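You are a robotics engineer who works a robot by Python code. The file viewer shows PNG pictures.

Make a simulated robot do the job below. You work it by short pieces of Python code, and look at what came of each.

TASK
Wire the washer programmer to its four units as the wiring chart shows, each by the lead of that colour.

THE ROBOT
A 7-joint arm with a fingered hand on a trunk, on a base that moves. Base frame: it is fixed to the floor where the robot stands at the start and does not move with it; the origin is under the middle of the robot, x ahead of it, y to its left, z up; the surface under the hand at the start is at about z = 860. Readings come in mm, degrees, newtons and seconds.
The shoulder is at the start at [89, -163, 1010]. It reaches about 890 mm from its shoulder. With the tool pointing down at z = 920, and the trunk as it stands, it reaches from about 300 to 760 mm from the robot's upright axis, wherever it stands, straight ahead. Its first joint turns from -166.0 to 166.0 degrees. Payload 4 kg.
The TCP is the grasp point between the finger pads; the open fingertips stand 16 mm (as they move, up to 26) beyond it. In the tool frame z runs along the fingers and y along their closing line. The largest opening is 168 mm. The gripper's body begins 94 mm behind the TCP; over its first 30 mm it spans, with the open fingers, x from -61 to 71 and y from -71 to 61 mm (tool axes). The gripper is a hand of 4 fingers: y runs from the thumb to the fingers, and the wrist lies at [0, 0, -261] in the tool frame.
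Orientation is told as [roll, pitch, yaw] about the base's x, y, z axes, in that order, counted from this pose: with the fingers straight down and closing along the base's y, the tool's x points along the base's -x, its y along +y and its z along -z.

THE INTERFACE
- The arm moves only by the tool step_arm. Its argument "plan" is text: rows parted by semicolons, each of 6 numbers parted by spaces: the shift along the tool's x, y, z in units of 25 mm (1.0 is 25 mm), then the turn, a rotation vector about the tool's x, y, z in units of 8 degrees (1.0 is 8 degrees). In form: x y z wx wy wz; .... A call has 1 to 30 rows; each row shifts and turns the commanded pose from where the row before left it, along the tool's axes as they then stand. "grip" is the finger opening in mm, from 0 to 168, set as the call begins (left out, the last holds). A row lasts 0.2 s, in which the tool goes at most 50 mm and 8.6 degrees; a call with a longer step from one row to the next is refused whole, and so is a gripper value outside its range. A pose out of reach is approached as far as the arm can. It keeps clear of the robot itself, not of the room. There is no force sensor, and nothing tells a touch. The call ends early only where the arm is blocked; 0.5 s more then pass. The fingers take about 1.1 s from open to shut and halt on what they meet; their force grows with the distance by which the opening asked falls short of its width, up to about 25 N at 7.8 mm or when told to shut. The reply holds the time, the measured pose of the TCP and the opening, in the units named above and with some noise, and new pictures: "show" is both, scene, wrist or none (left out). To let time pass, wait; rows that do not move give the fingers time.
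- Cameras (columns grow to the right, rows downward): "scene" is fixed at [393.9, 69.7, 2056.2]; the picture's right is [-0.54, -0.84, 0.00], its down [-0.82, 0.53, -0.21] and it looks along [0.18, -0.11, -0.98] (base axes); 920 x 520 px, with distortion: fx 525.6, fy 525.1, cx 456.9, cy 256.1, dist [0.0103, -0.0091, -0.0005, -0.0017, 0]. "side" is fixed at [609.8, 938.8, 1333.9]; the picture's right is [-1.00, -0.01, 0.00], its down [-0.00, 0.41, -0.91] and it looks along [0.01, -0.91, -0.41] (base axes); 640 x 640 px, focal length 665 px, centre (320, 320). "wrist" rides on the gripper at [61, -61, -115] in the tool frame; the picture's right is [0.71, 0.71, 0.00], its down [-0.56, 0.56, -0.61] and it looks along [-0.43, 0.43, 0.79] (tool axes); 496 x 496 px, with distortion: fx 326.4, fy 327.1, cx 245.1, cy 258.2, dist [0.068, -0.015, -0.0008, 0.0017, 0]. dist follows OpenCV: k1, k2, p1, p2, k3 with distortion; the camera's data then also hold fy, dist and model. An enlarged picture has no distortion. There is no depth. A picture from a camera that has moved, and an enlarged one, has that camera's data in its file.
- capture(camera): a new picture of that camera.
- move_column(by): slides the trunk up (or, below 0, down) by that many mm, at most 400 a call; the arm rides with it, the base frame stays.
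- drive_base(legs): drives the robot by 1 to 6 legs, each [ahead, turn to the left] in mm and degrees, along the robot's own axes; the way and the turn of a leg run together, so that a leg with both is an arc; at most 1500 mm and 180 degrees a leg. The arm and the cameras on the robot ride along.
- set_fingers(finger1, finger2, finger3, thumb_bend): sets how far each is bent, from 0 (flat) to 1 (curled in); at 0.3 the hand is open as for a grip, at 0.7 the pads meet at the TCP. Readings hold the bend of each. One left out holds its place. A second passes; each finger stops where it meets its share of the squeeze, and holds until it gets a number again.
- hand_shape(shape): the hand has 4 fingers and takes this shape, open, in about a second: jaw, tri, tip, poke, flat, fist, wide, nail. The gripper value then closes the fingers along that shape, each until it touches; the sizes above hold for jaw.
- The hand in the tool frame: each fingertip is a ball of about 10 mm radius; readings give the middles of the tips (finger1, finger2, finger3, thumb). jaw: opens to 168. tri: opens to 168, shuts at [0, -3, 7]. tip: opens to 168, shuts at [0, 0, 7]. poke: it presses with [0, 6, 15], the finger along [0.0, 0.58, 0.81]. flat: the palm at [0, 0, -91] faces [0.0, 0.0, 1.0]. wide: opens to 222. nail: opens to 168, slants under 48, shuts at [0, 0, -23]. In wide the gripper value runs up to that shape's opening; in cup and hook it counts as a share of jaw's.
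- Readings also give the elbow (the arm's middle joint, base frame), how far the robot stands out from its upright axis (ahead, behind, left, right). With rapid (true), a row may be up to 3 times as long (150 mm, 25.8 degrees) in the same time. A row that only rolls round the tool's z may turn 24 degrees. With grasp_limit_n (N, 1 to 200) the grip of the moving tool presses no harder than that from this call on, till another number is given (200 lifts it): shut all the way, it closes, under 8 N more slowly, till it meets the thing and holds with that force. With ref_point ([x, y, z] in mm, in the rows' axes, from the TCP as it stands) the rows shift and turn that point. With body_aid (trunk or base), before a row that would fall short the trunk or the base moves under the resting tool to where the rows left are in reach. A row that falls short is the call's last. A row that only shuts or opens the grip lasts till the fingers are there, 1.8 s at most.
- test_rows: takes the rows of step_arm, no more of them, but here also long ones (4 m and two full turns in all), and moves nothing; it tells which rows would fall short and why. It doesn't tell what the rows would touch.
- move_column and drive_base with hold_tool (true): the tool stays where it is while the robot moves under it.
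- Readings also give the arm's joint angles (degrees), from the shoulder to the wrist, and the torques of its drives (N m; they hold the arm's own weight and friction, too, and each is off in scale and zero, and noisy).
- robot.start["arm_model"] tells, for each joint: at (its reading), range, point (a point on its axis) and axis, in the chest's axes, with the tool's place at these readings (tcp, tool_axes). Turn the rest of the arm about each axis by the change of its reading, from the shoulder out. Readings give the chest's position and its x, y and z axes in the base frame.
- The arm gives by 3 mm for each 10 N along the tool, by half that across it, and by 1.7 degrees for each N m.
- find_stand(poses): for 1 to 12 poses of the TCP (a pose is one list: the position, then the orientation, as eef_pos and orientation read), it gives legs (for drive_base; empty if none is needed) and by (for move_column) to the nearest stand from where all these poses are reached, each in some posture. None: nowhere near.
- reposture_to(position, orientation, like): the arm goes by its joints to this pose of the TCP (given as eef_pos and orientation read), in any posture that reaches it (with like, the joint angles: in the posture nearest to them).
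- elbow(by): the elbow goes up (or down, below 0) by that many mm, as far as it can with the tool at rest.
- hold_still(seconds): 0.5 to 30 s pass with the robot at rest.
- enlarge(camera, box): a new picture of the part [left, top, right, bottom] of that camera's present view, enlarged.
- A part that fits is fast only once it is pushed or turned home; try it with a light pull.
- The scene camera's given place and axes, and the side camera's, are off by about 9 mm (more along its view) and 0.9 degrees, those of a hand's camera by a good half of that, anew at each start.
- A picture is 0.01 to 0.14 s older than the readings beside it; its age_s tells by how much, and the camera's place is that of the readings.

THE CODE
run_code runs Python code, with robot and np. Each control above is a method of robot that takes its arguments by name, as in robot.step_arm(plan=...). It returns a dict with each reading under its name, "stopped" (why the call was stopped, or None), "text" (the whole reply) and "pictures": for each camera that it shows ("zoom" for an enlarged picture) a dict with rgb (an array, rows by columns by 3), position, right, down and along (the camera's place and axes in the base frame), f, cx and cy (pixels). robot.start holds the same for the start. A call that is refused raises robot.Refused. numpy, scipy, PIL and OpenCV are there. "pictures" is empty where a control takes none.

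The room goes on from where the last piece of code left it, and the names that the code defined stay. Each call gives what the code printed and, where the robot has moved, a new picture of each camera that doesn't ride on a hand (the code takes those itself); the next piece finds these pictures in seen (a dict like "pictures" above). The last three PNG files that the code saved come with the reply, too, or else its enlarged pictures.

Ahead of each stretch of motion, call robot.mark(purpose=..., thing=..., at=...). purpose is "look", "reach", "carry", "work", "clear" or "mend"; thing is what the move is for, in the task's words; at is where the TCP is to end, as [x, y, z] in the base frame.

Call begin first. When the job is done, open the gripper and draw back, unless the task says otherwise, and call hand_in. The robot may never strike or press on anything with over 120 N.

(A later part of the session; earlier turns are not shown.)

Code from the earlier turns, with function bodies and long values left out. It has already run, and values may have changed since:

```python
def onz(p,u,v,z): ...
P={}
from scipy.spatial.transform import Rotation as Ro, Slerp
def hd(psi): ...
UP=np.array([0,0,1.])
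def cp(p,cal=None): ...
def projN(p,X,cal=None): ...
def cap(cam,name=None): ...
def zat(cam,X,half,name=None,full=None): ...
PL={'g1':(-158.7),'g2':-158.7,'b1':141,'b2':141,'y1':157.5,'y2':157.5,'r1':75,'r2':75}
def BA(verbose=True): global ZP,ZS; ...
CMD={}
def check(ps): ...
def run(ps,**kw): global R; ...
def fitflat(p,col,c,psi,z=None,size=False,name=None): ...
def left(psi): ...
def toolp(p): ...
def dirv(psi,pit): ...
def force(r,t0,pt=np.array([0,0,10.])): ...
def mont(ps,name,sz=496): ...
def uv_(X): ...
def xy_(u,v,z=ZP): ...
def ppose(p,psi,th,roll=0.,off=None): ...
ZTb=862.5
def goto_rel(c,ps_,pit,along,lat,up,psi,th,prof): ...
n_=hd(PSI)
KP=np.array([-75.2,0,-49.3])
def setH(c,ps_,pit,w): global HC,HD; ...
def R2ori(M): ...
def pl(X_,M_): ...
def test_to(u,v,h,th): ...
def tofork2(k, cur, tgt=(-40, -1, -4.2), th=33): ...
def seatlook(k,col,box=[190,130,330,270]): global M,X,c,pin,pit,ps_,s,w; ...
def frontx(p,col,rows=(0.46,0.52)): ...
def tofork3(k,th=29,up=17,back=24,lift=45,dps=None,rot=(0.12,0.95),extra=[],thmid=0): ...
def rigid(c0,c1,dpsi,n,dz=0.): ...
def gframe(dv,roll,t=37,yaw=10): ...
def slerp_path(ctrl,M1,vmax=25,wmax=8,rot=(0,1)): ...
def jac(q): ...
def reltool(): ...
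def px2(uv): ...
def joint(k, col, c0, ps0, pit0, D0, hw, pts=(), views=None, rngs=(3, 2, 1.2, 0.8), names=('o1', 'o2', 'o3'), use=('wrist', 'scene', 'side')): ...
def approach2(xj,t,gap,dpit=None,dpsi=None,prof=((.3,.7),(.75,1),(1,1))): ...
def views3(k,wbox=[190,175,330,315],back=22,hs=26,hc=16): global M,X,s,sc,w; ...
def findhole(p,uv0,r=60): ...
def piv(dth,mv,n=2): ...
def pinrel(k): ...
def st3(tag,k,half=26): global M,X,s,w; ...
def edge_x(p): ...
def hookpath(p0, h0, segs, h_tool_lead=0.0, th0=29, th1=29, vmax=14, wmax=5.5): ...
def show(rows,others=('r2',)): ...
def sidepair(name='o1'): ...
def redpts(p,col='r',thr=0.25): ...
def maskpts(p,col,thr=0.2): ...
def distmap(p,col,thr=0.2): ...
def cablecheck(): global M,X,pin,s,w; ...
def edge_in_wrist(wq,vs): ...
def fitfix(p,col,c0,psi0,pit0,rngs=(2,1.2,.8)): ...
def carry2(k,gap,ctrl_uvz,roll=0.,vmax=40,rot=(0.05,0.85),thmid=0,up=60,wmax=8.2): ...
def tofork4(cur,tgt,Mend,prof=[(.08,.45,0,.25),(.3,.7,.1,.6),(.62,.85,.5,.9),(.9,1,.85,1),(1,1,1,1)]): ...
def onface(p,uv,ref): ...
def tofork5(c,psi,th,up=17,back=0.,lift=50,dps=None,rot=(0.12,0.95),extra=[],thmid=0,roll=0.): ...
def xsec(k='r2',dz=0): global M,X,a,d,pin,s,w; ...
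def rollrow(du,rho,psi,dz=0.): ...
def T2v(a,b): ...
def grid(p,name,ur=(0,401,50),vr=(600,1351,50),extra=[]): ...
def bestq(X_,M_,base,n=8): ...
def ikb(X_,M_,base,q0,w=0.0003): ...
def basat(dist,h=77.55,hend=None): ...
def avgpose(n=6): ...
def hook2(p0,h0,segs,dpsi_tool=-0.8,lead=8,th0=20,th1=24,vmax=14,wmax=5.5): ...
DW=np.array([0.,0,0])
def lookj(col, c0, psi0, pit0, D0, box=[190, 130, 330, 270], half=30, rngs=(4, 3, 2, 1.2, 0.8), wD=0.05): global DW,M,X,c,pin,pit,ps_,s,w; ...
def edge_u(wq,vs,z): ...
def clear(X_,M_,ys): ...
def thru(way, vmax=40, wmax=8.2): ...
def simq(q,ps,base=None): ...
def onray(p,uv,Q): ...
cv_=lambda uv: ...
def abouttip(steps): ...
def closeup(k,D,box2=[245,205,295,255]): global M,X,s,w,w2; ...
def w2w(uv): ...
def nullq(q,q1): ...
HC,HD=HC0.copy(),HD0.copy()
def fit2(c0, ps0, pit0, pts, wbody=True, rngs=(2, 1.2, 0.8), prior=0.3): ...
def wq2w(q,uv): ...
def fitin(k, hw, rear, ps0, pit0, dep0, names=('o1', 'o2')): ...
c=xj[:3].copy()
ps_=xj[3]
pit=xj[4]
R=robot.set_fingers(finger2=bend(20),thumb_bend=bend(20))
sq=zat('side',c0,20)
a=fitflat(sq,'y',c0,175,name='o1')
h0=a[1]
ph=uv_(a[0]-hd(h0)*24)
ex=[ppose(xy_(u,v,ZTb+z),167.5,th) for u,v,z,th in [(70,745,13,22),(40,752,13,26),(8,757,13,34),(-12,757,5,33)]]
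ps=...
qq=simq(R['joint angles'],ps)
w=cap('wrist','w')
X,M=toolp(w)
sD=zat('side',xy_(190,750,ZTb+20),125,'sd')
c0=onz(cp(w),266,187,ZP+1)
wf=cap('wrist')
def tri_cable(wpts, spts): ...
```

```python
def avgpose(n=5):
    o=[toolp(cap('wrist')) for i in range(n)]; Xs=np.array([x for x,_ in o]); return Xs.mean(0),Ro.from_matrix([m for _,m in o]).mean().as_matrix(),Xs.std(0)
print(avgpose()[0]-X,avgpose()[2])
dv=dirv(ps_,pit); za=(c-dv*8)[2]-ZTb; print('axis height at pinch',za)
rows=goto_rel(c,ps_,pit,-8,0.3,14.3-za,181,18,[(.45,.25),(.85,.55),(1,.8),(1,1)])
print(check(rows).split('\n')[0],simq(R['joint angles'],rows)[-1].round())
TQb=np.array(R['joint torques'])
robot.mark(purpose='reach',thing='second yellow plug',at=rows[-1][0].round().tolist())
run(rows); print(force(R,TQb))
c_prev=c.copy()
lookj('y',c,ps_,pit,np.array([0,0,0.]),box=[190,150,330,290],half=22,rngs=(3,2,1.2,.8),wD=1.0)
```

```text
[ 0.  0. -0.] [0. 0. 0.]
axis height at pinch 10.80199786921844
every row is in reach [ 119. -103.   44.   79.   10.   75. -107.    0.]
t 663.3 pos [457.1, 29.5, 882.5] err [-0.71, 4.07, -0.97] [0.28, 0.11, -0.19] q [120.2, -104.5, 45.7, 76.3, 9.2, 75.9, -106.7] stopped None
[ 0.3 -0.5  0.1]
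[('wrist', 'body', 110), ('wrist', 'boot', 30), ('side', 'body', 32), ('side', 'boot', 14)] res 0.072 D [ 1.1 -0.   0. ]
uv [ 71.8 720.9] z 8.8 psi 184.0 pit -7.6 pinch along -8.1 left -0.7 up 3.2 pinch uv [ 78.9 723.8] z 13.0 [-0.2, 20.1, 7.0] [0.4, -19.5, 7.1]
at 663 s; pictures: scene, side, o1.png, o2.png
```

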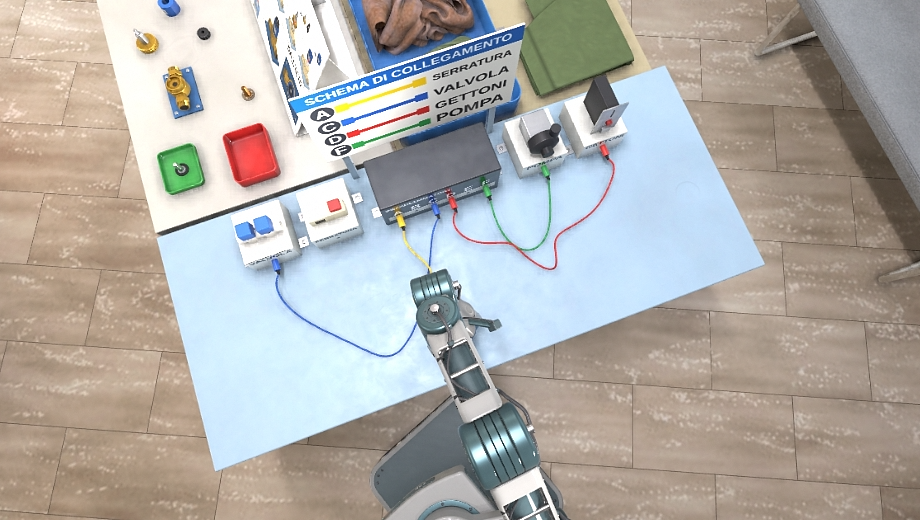

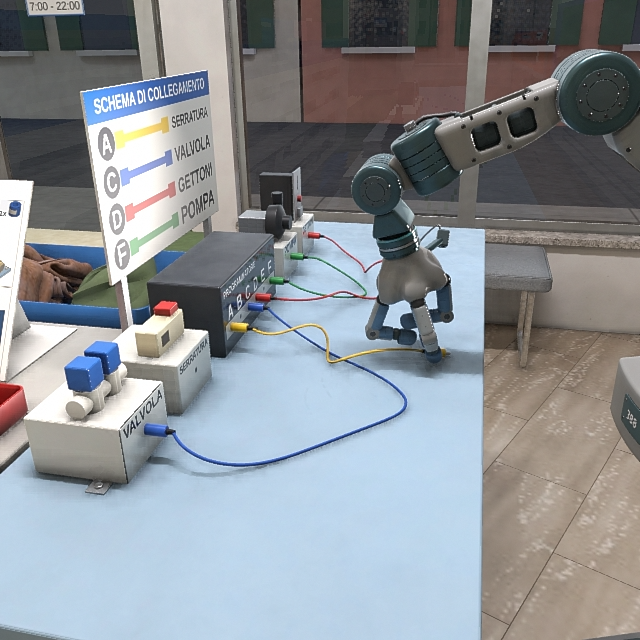

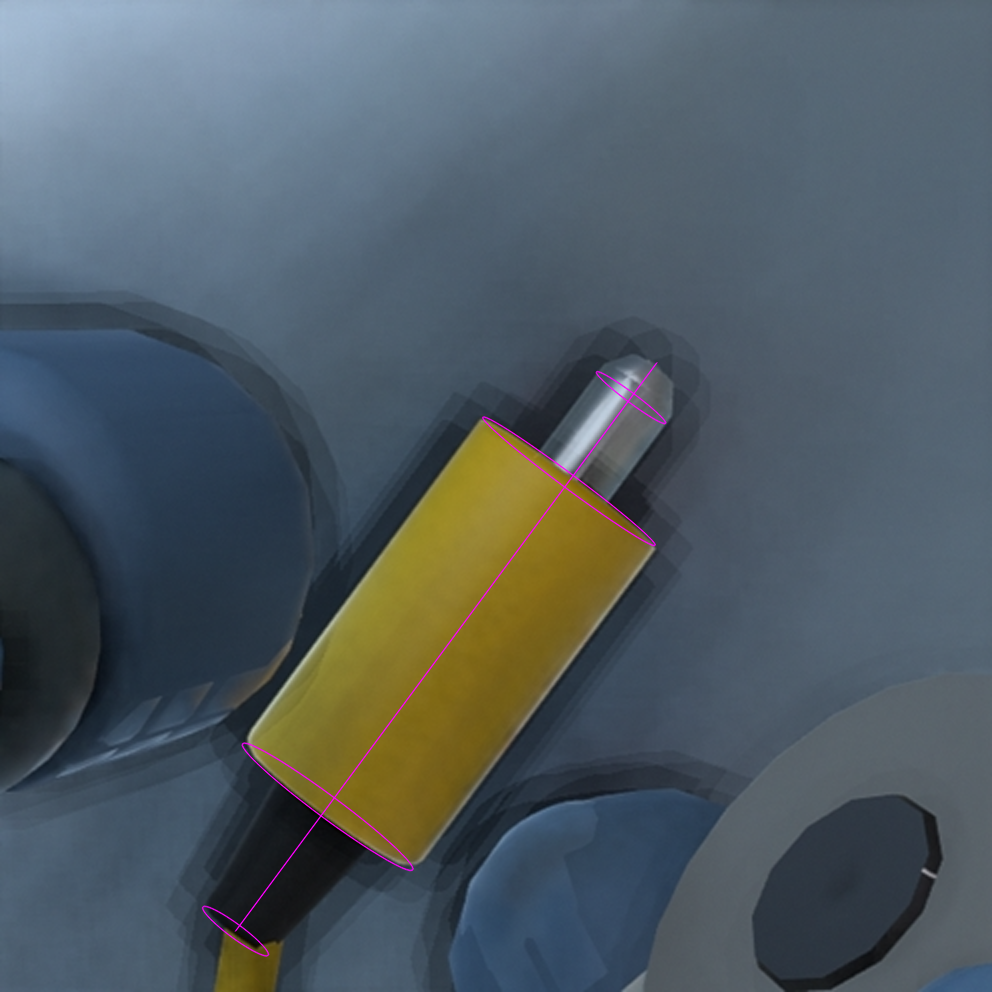

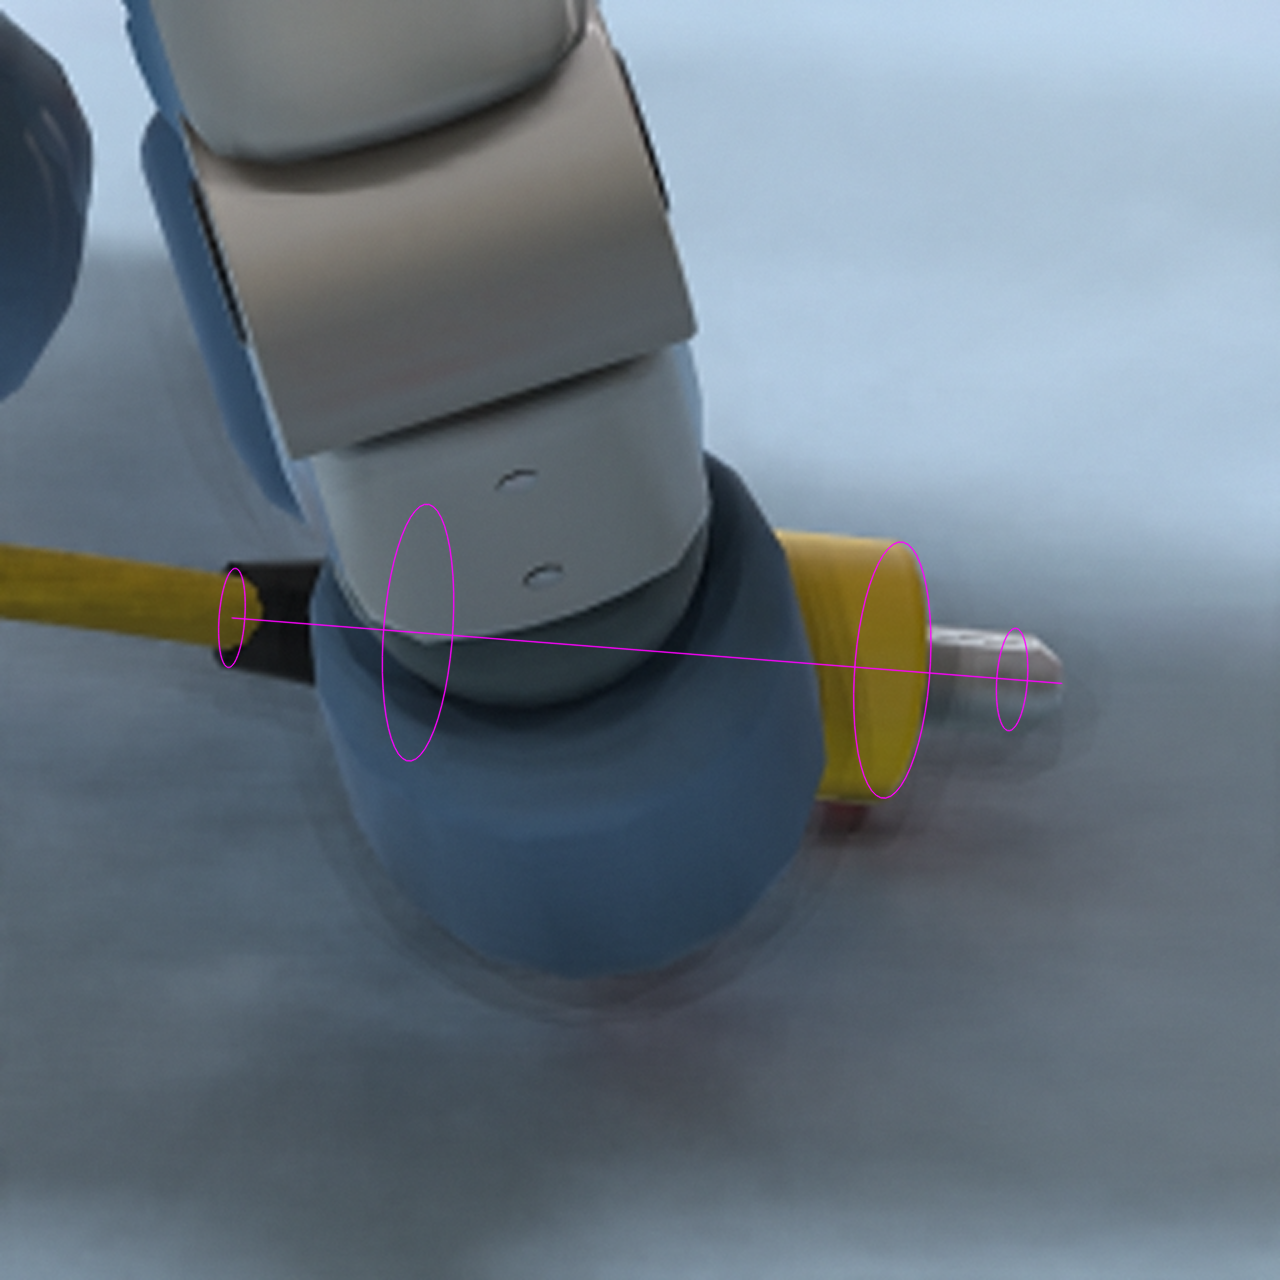

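```python
s0=zat('side',c_prev-dirv(ps_,pit)*6,22); TQb=np.array(R['joint torques'])
run([(CMD['X']-UP*1.6+left(181)*.7,CMD['M'])]); print(force(R,TQb))
lookj('y',c,ps_,pit,DW,box=[190,150,330,290],half=22,rngs=(3,2,1.2,.8),wD=1.0)
s1=zat('side',c_prev-dirv(ps_,pit)*6,22); mont([s0,s1],'o2',800)
```

```text
t 663.9 pos [456.8, 27.4, 880.9] err [-1.02, 2.67, -0.97] [0.28, 0.1, -0.29] q [120.3, -104.4, 45.8, 76.4, 9.2, 75.7, -106.7] stopped None
[-0.1  0.3 -0.1]
[('wrist', 'body', 110), ('wrist', 'boot', 27), ('side', 'body', 33), ('side', 'boot', 13)] res 0.071 D [ 0.3 -0.1  0.6]
uv [ 71.1 720.4] z 9.3 psi 184.1 pit -7.7 pinch along -7.5 left 0.2 up 1.7 pinch uv [ 78.  722.2] z 12.0 [-0.2, 20.1, 7.0] [0.4, -19.5, 7.1]
at 664 s; pictures: scene, side, o1.png, o2.png
```

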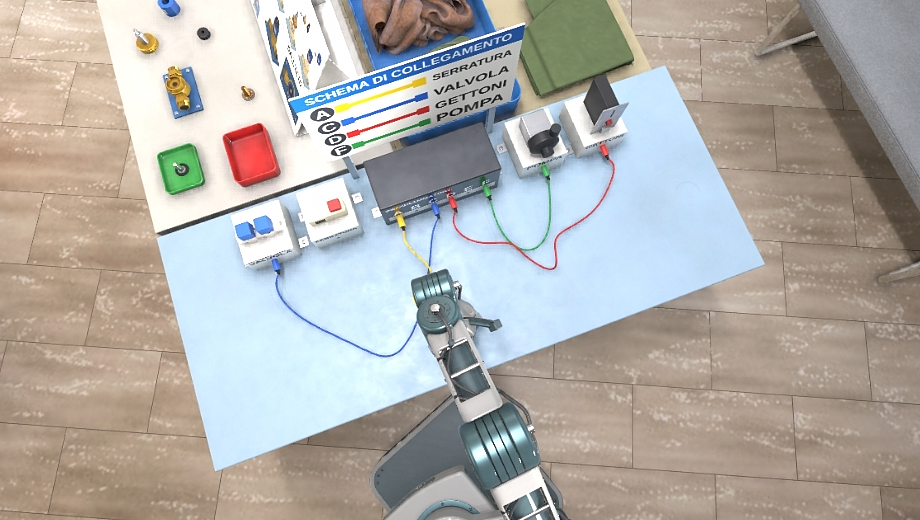

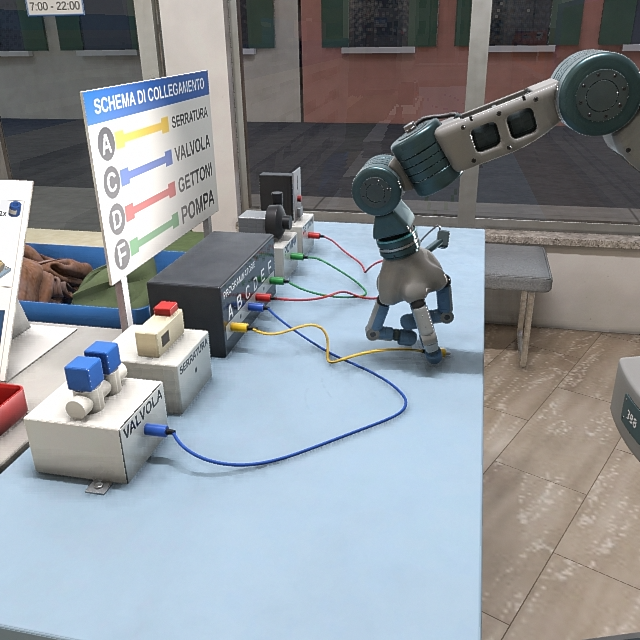

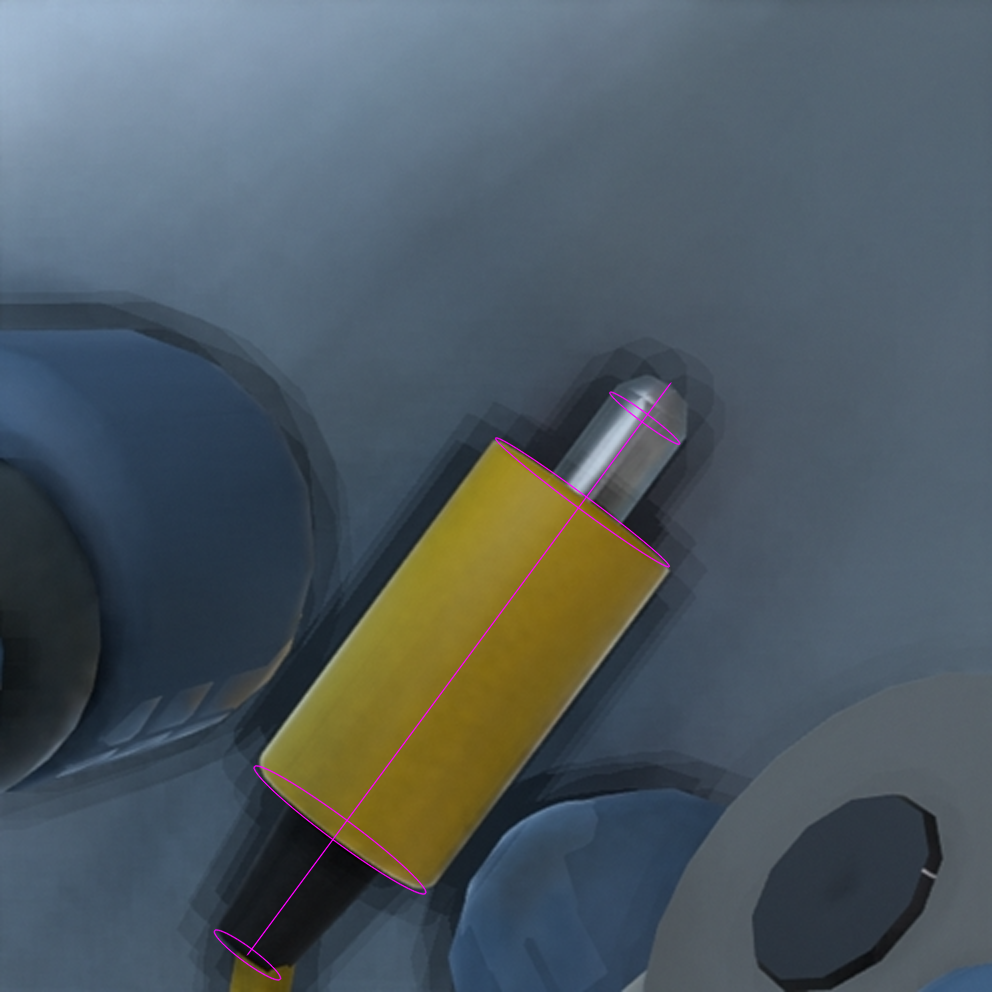

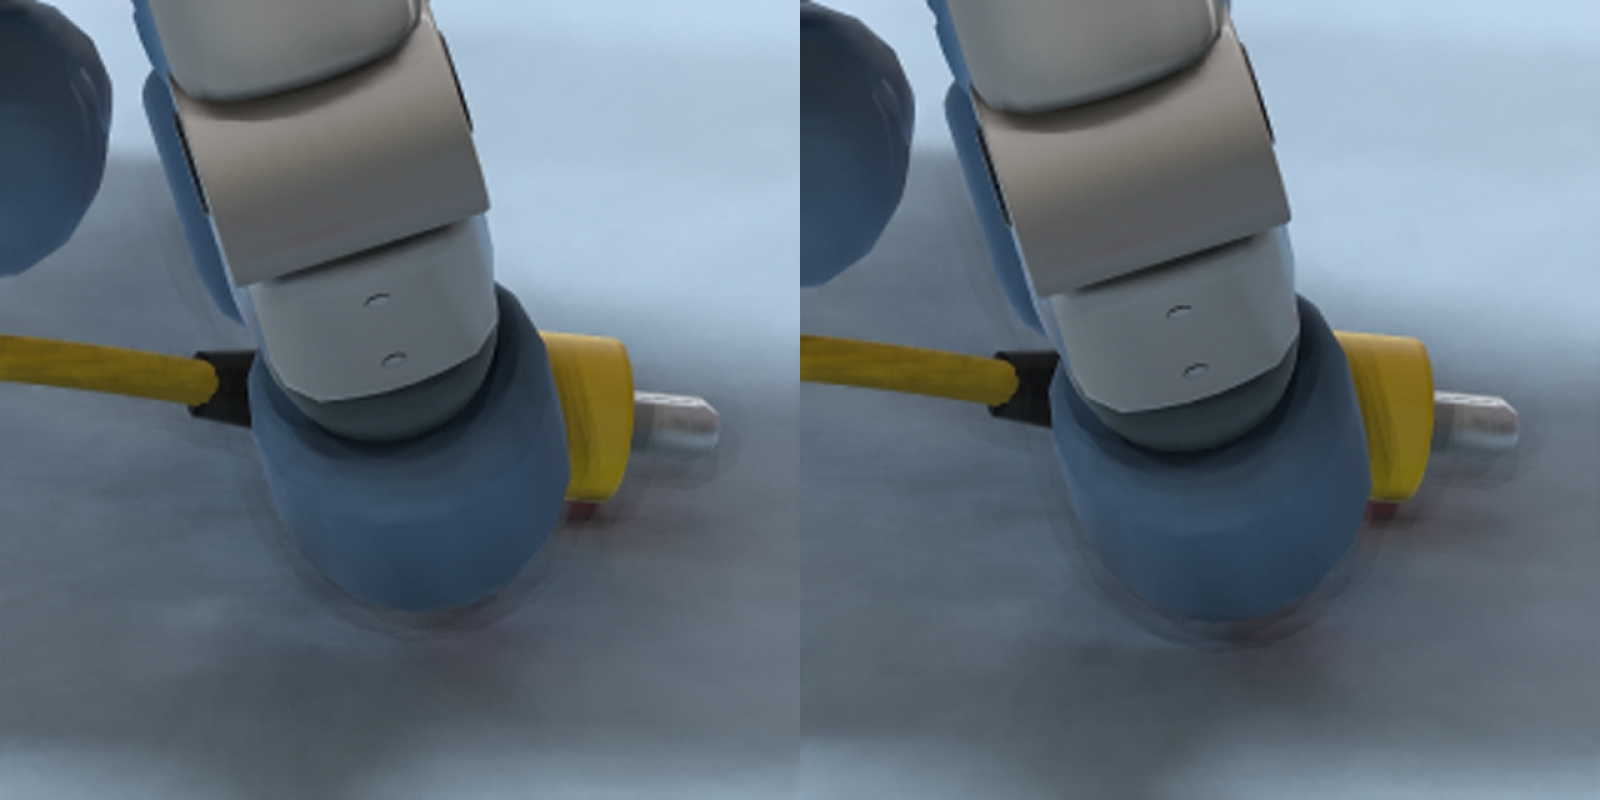

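```python
run([(CMD['X']-UP*1.1,CMD['M'])]); print(force(R,TQb),R['fingertips'][1::2])
lookj('y',c,ps_,pit,DW,box=[190,150,330,290],half=22,rngs=(3,2,1.2,.8),wD=1.0)
s2=zat('side',c_prev-dirv(ps_,pit)*6,22); mont([s1,s2],'o2',800)
```

```text
t 664.4 pos [456.5, 28.0, 879.0] err [-1.32, 3.27, -1.77] [0.28, 0.1, -0.29] q [120.3, -104.4, 45.9, 76.4, 9.2, 75.5, -106.7] stopped None
[-0.2 -0.   0.7] [[-0.2, 20.1, 7.0], [0.4, -19.5, 7.1]]
[('wrist', 'body', 110), ('wrist', 'boot', 25), ('side', 'body', 34), ('side', 'boot', 11)] res 0.071 D [-0.7 -0.1  2.3]
uv [ 70.2 720.8] z 11.2 psi 184.1 pit -7.7 pinch along -7.2 left 0.2 up 0.3 pinch uv [ 77.  722.6] z 12.5 [-0.2, 20.1, 7.0] [0.4, -19.5, 7.1]
at 664 s; pictures: scene, side, o1.png, o2.png
```

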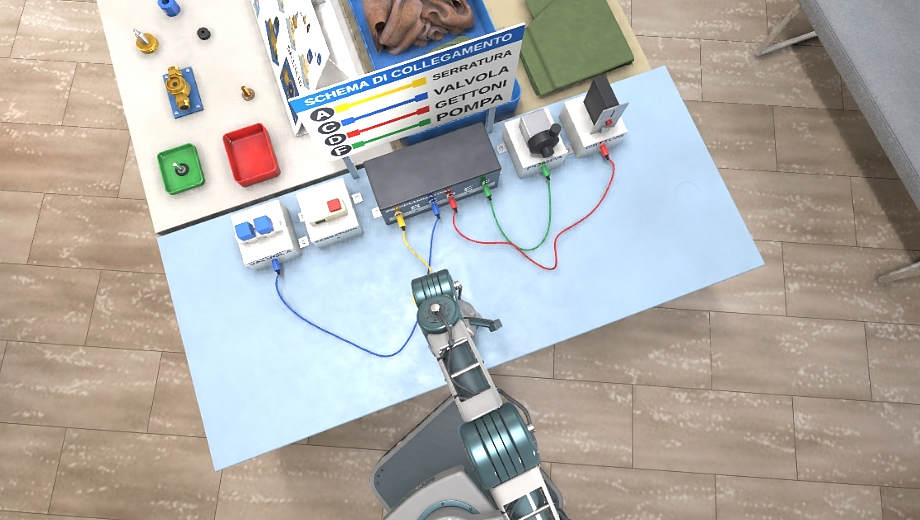

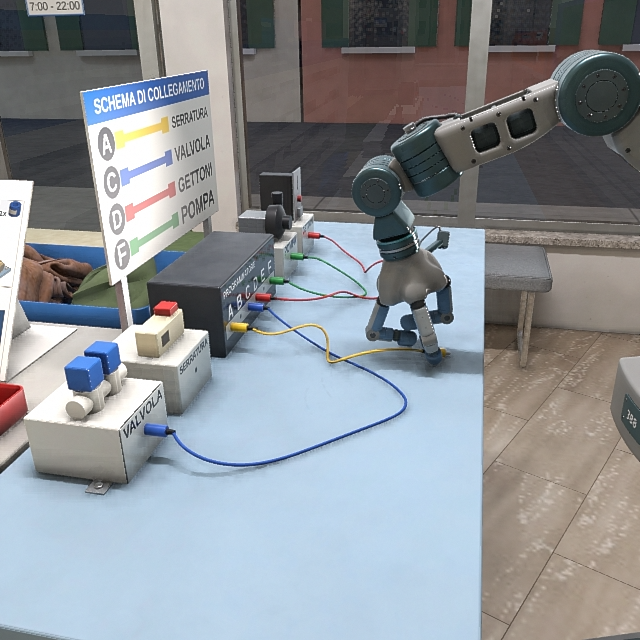

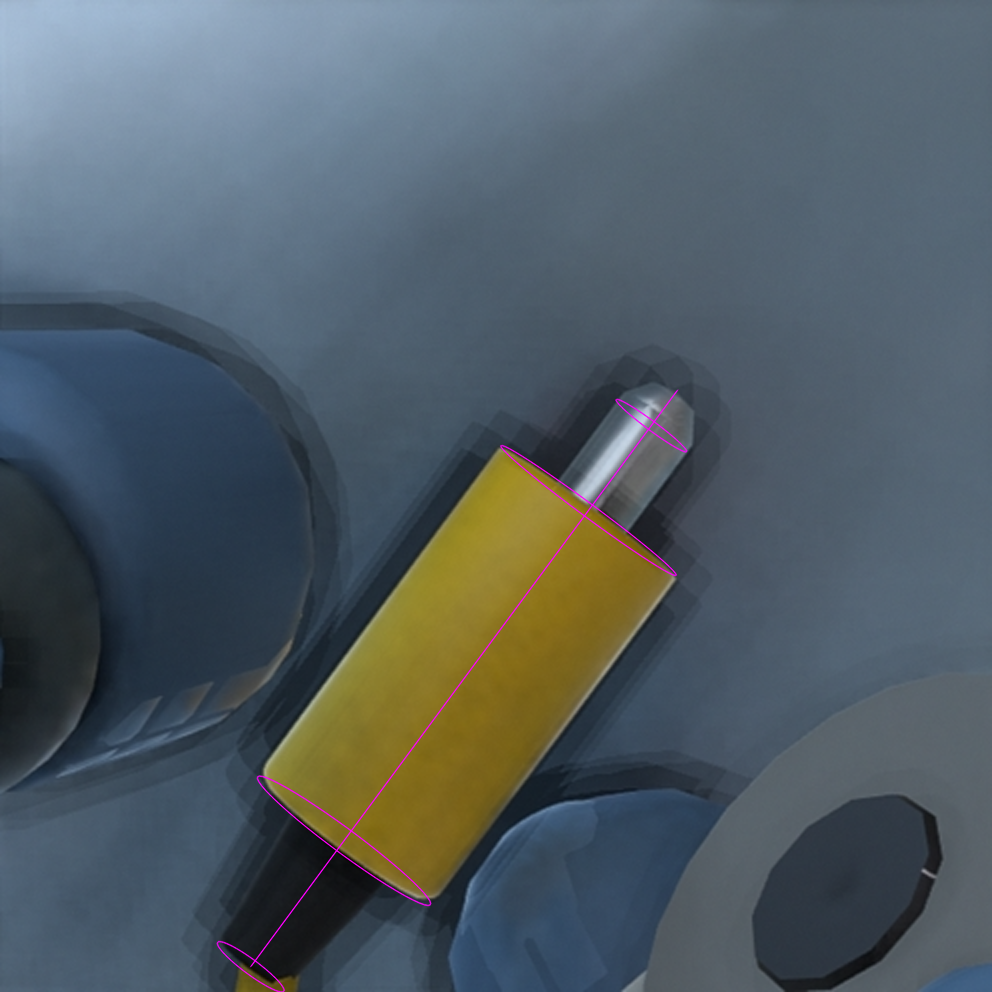

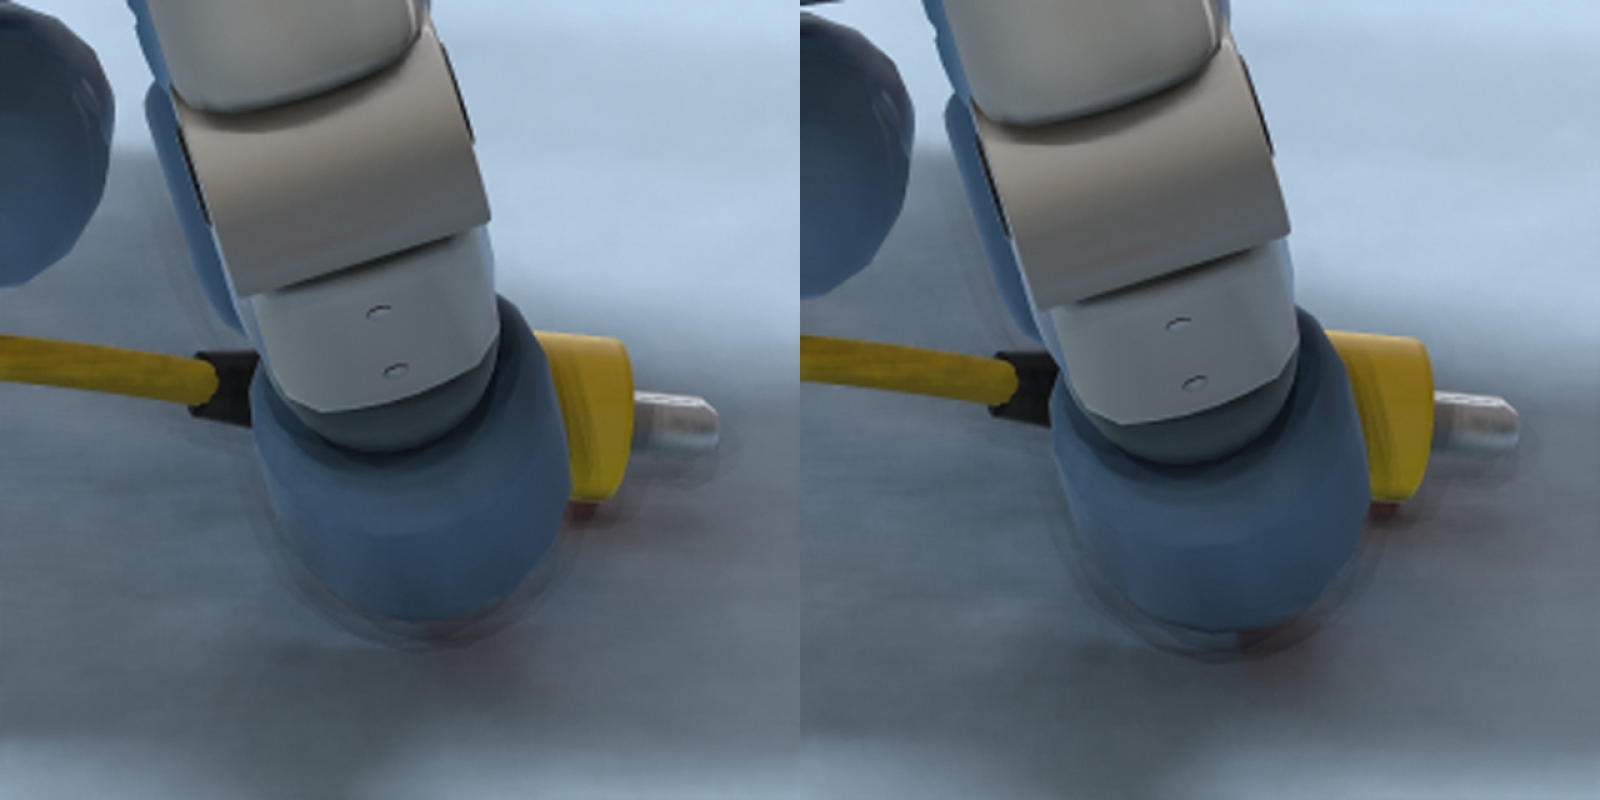

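```python
cT,pT,pitT=c.copy(),ps_,pit
R=robot.set_fingers(finger2=0.72,thumb_bend=0.698); print(R['fingertips'][1::2],force(R,TQb))
lookj('y',c-left(ps_)*2.5,ps_,pit,DW,box=[190,150,330,290],half=22,rngs=(4,3,2,1.2,.8),wD=1.0)
s3=zat('side',c_prev-dirv(pT,pitT)*6,22); mont([s2,s3],'o3',800)
```

```text
[[0.5, 17.2, 9.5], [-0.6, -10.8, 6.8]] [-0.1 -0.4  2.5]
[('wrist', 'body', 82), ('wrist', 'boot', 24), ('side', 'body', 36), ('side', 'boot', 10)] res 0.049 D [ 2.2 -0.1  0.6]
uv [ 72.5 722.1] z 10.3 psi 186.7 pit -8.7 pinch along -7.5 left 1.3 up 0.1 pinch uv [ 79.9 723.3] z 11.5 [0.5, 17.2, 9.5] [-0.6, -10.8, 6.8]
at 666 s; pictures: scene, side, o1.png, o2.png, o3.png
```

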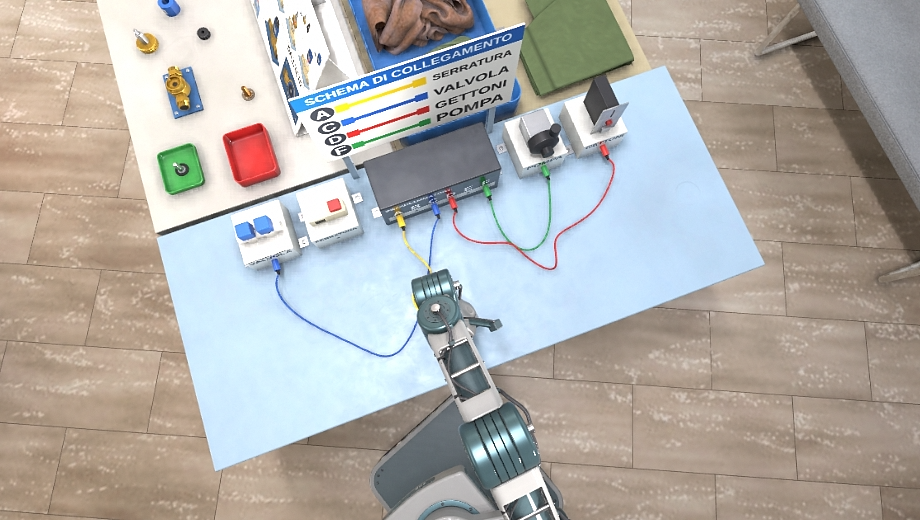

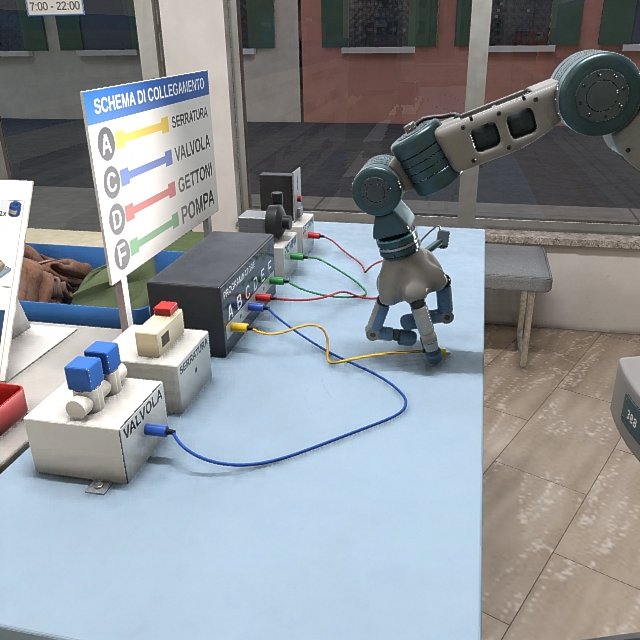

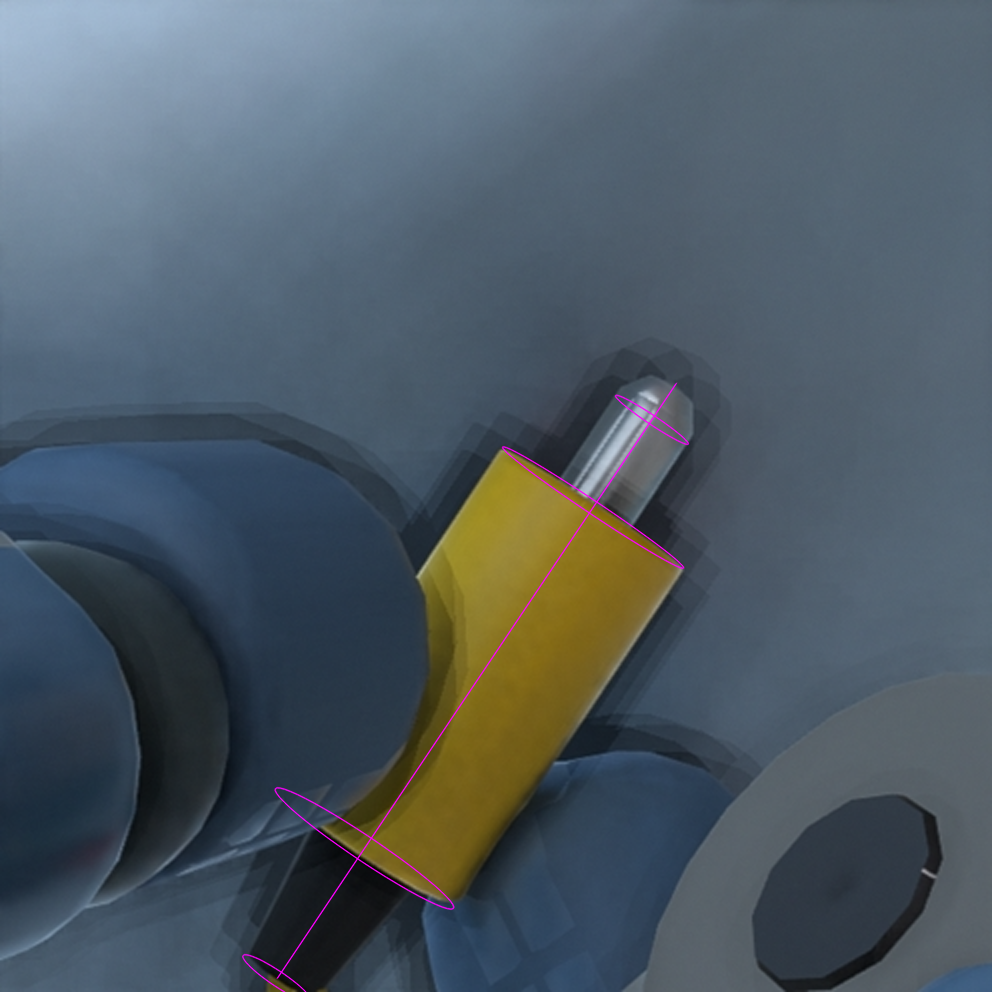

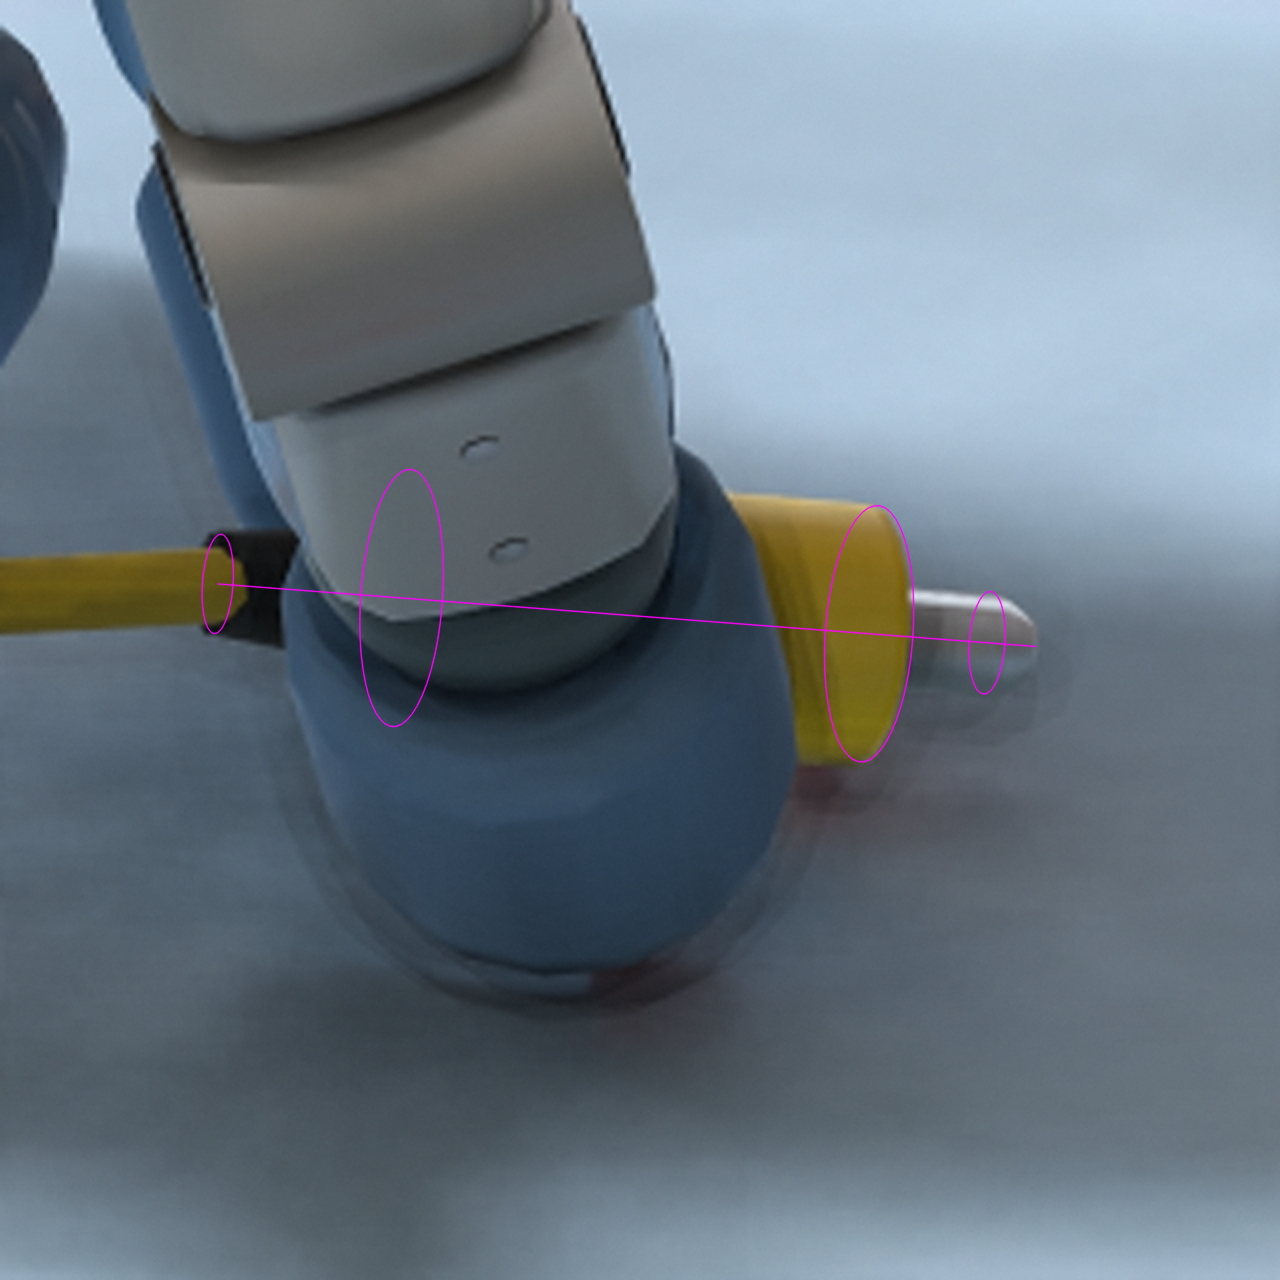

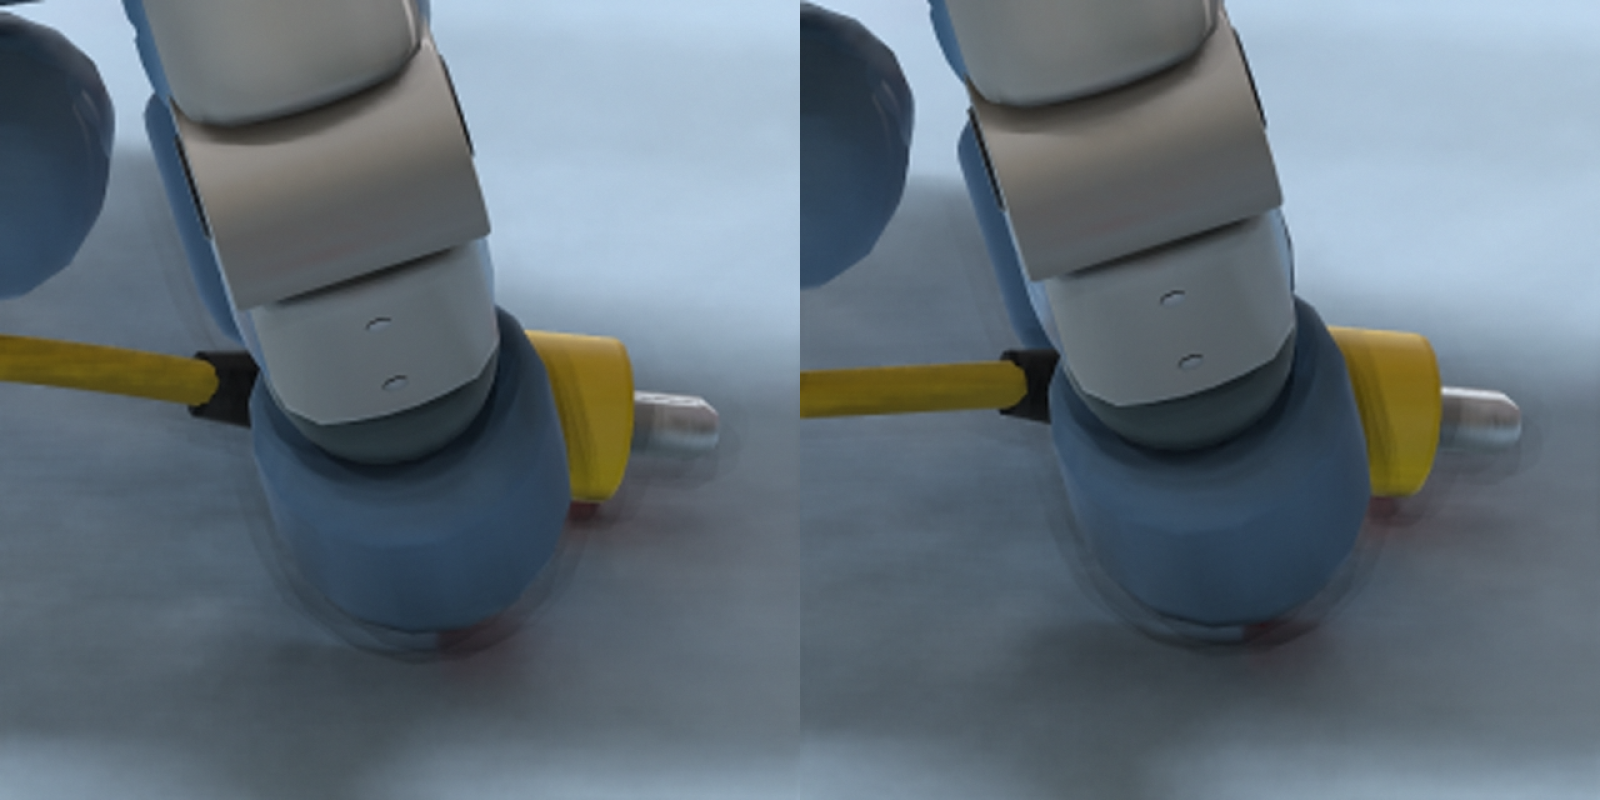

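```python
setH(c,ps_,pit,w); wG=w
OFF=np.array([1.0,-3.0,0.8])
robot.mark(purpose='carry',thing='second yellow plug to SERRATURA',at=(P['SER']-n_*50).round().tolist())
X0=CMD['X'].copy(); M0=CMD['M']
run([(X0+UP*4,M0),(X0+UP*10+n_*.5,M0),(X0+UP*15+n_*2,M0)]); print(R['fingertips'][1::2])
X,M=toolp(cap('wrist')); d=M@HD
lookj('y',X+M@HC,np.degrees(np.arctan2(d[1],d[0])),np.degrees(np.arcsin(d[2])),np.array([0,0,0.]),box=[190,150,330,290],half=22,rngs=(5,4,3,2,1.2,.8),wD=0.5)
setH(c,ps_,pit,w); mont([wG,w],'o3',800)
```

```text
HC [ 6.75  0.53 10.46] HD [ 0.89 -0.1   0.45] yaw rel 5.8 tilt rel 26.8
t 666.7 pos [459.3, 26.4, 894.2] err [-0.48, 2.1, -1.57] [0.29, 0.0, -0.29] q [119.1, -103.4, 44.1, 76.2, 10.2, 77.4, -107.5] stopped None
[[0.3, 18.8, 8.6], [0.0, -10.1, 8.9]]
[('wrist', 'body', 83), ('wrist', 'boot', 37), ('side', 'body', 35), ('side', 'boot', 12)] res 0.045 D [ 0.6 -0.  -0. ]
uv [ 72.6 722.7] z 21.9 psi -176.6 pit -10.1 pinch along -8.5 left 2.5 up 2.9 pinch uv [ 80.8 722.4] z 26.3 [0.3, 18.8, 8.6] [0.0, -10.1, 8.9]
HC [ 6.19  2.15 13.61] HD [ 0.88 -0.05  0.47] yaw rel 2.6 tilt rel 28.2
at 667 s; pictures: scene, side, o1.png, o2.png, o3.png
```

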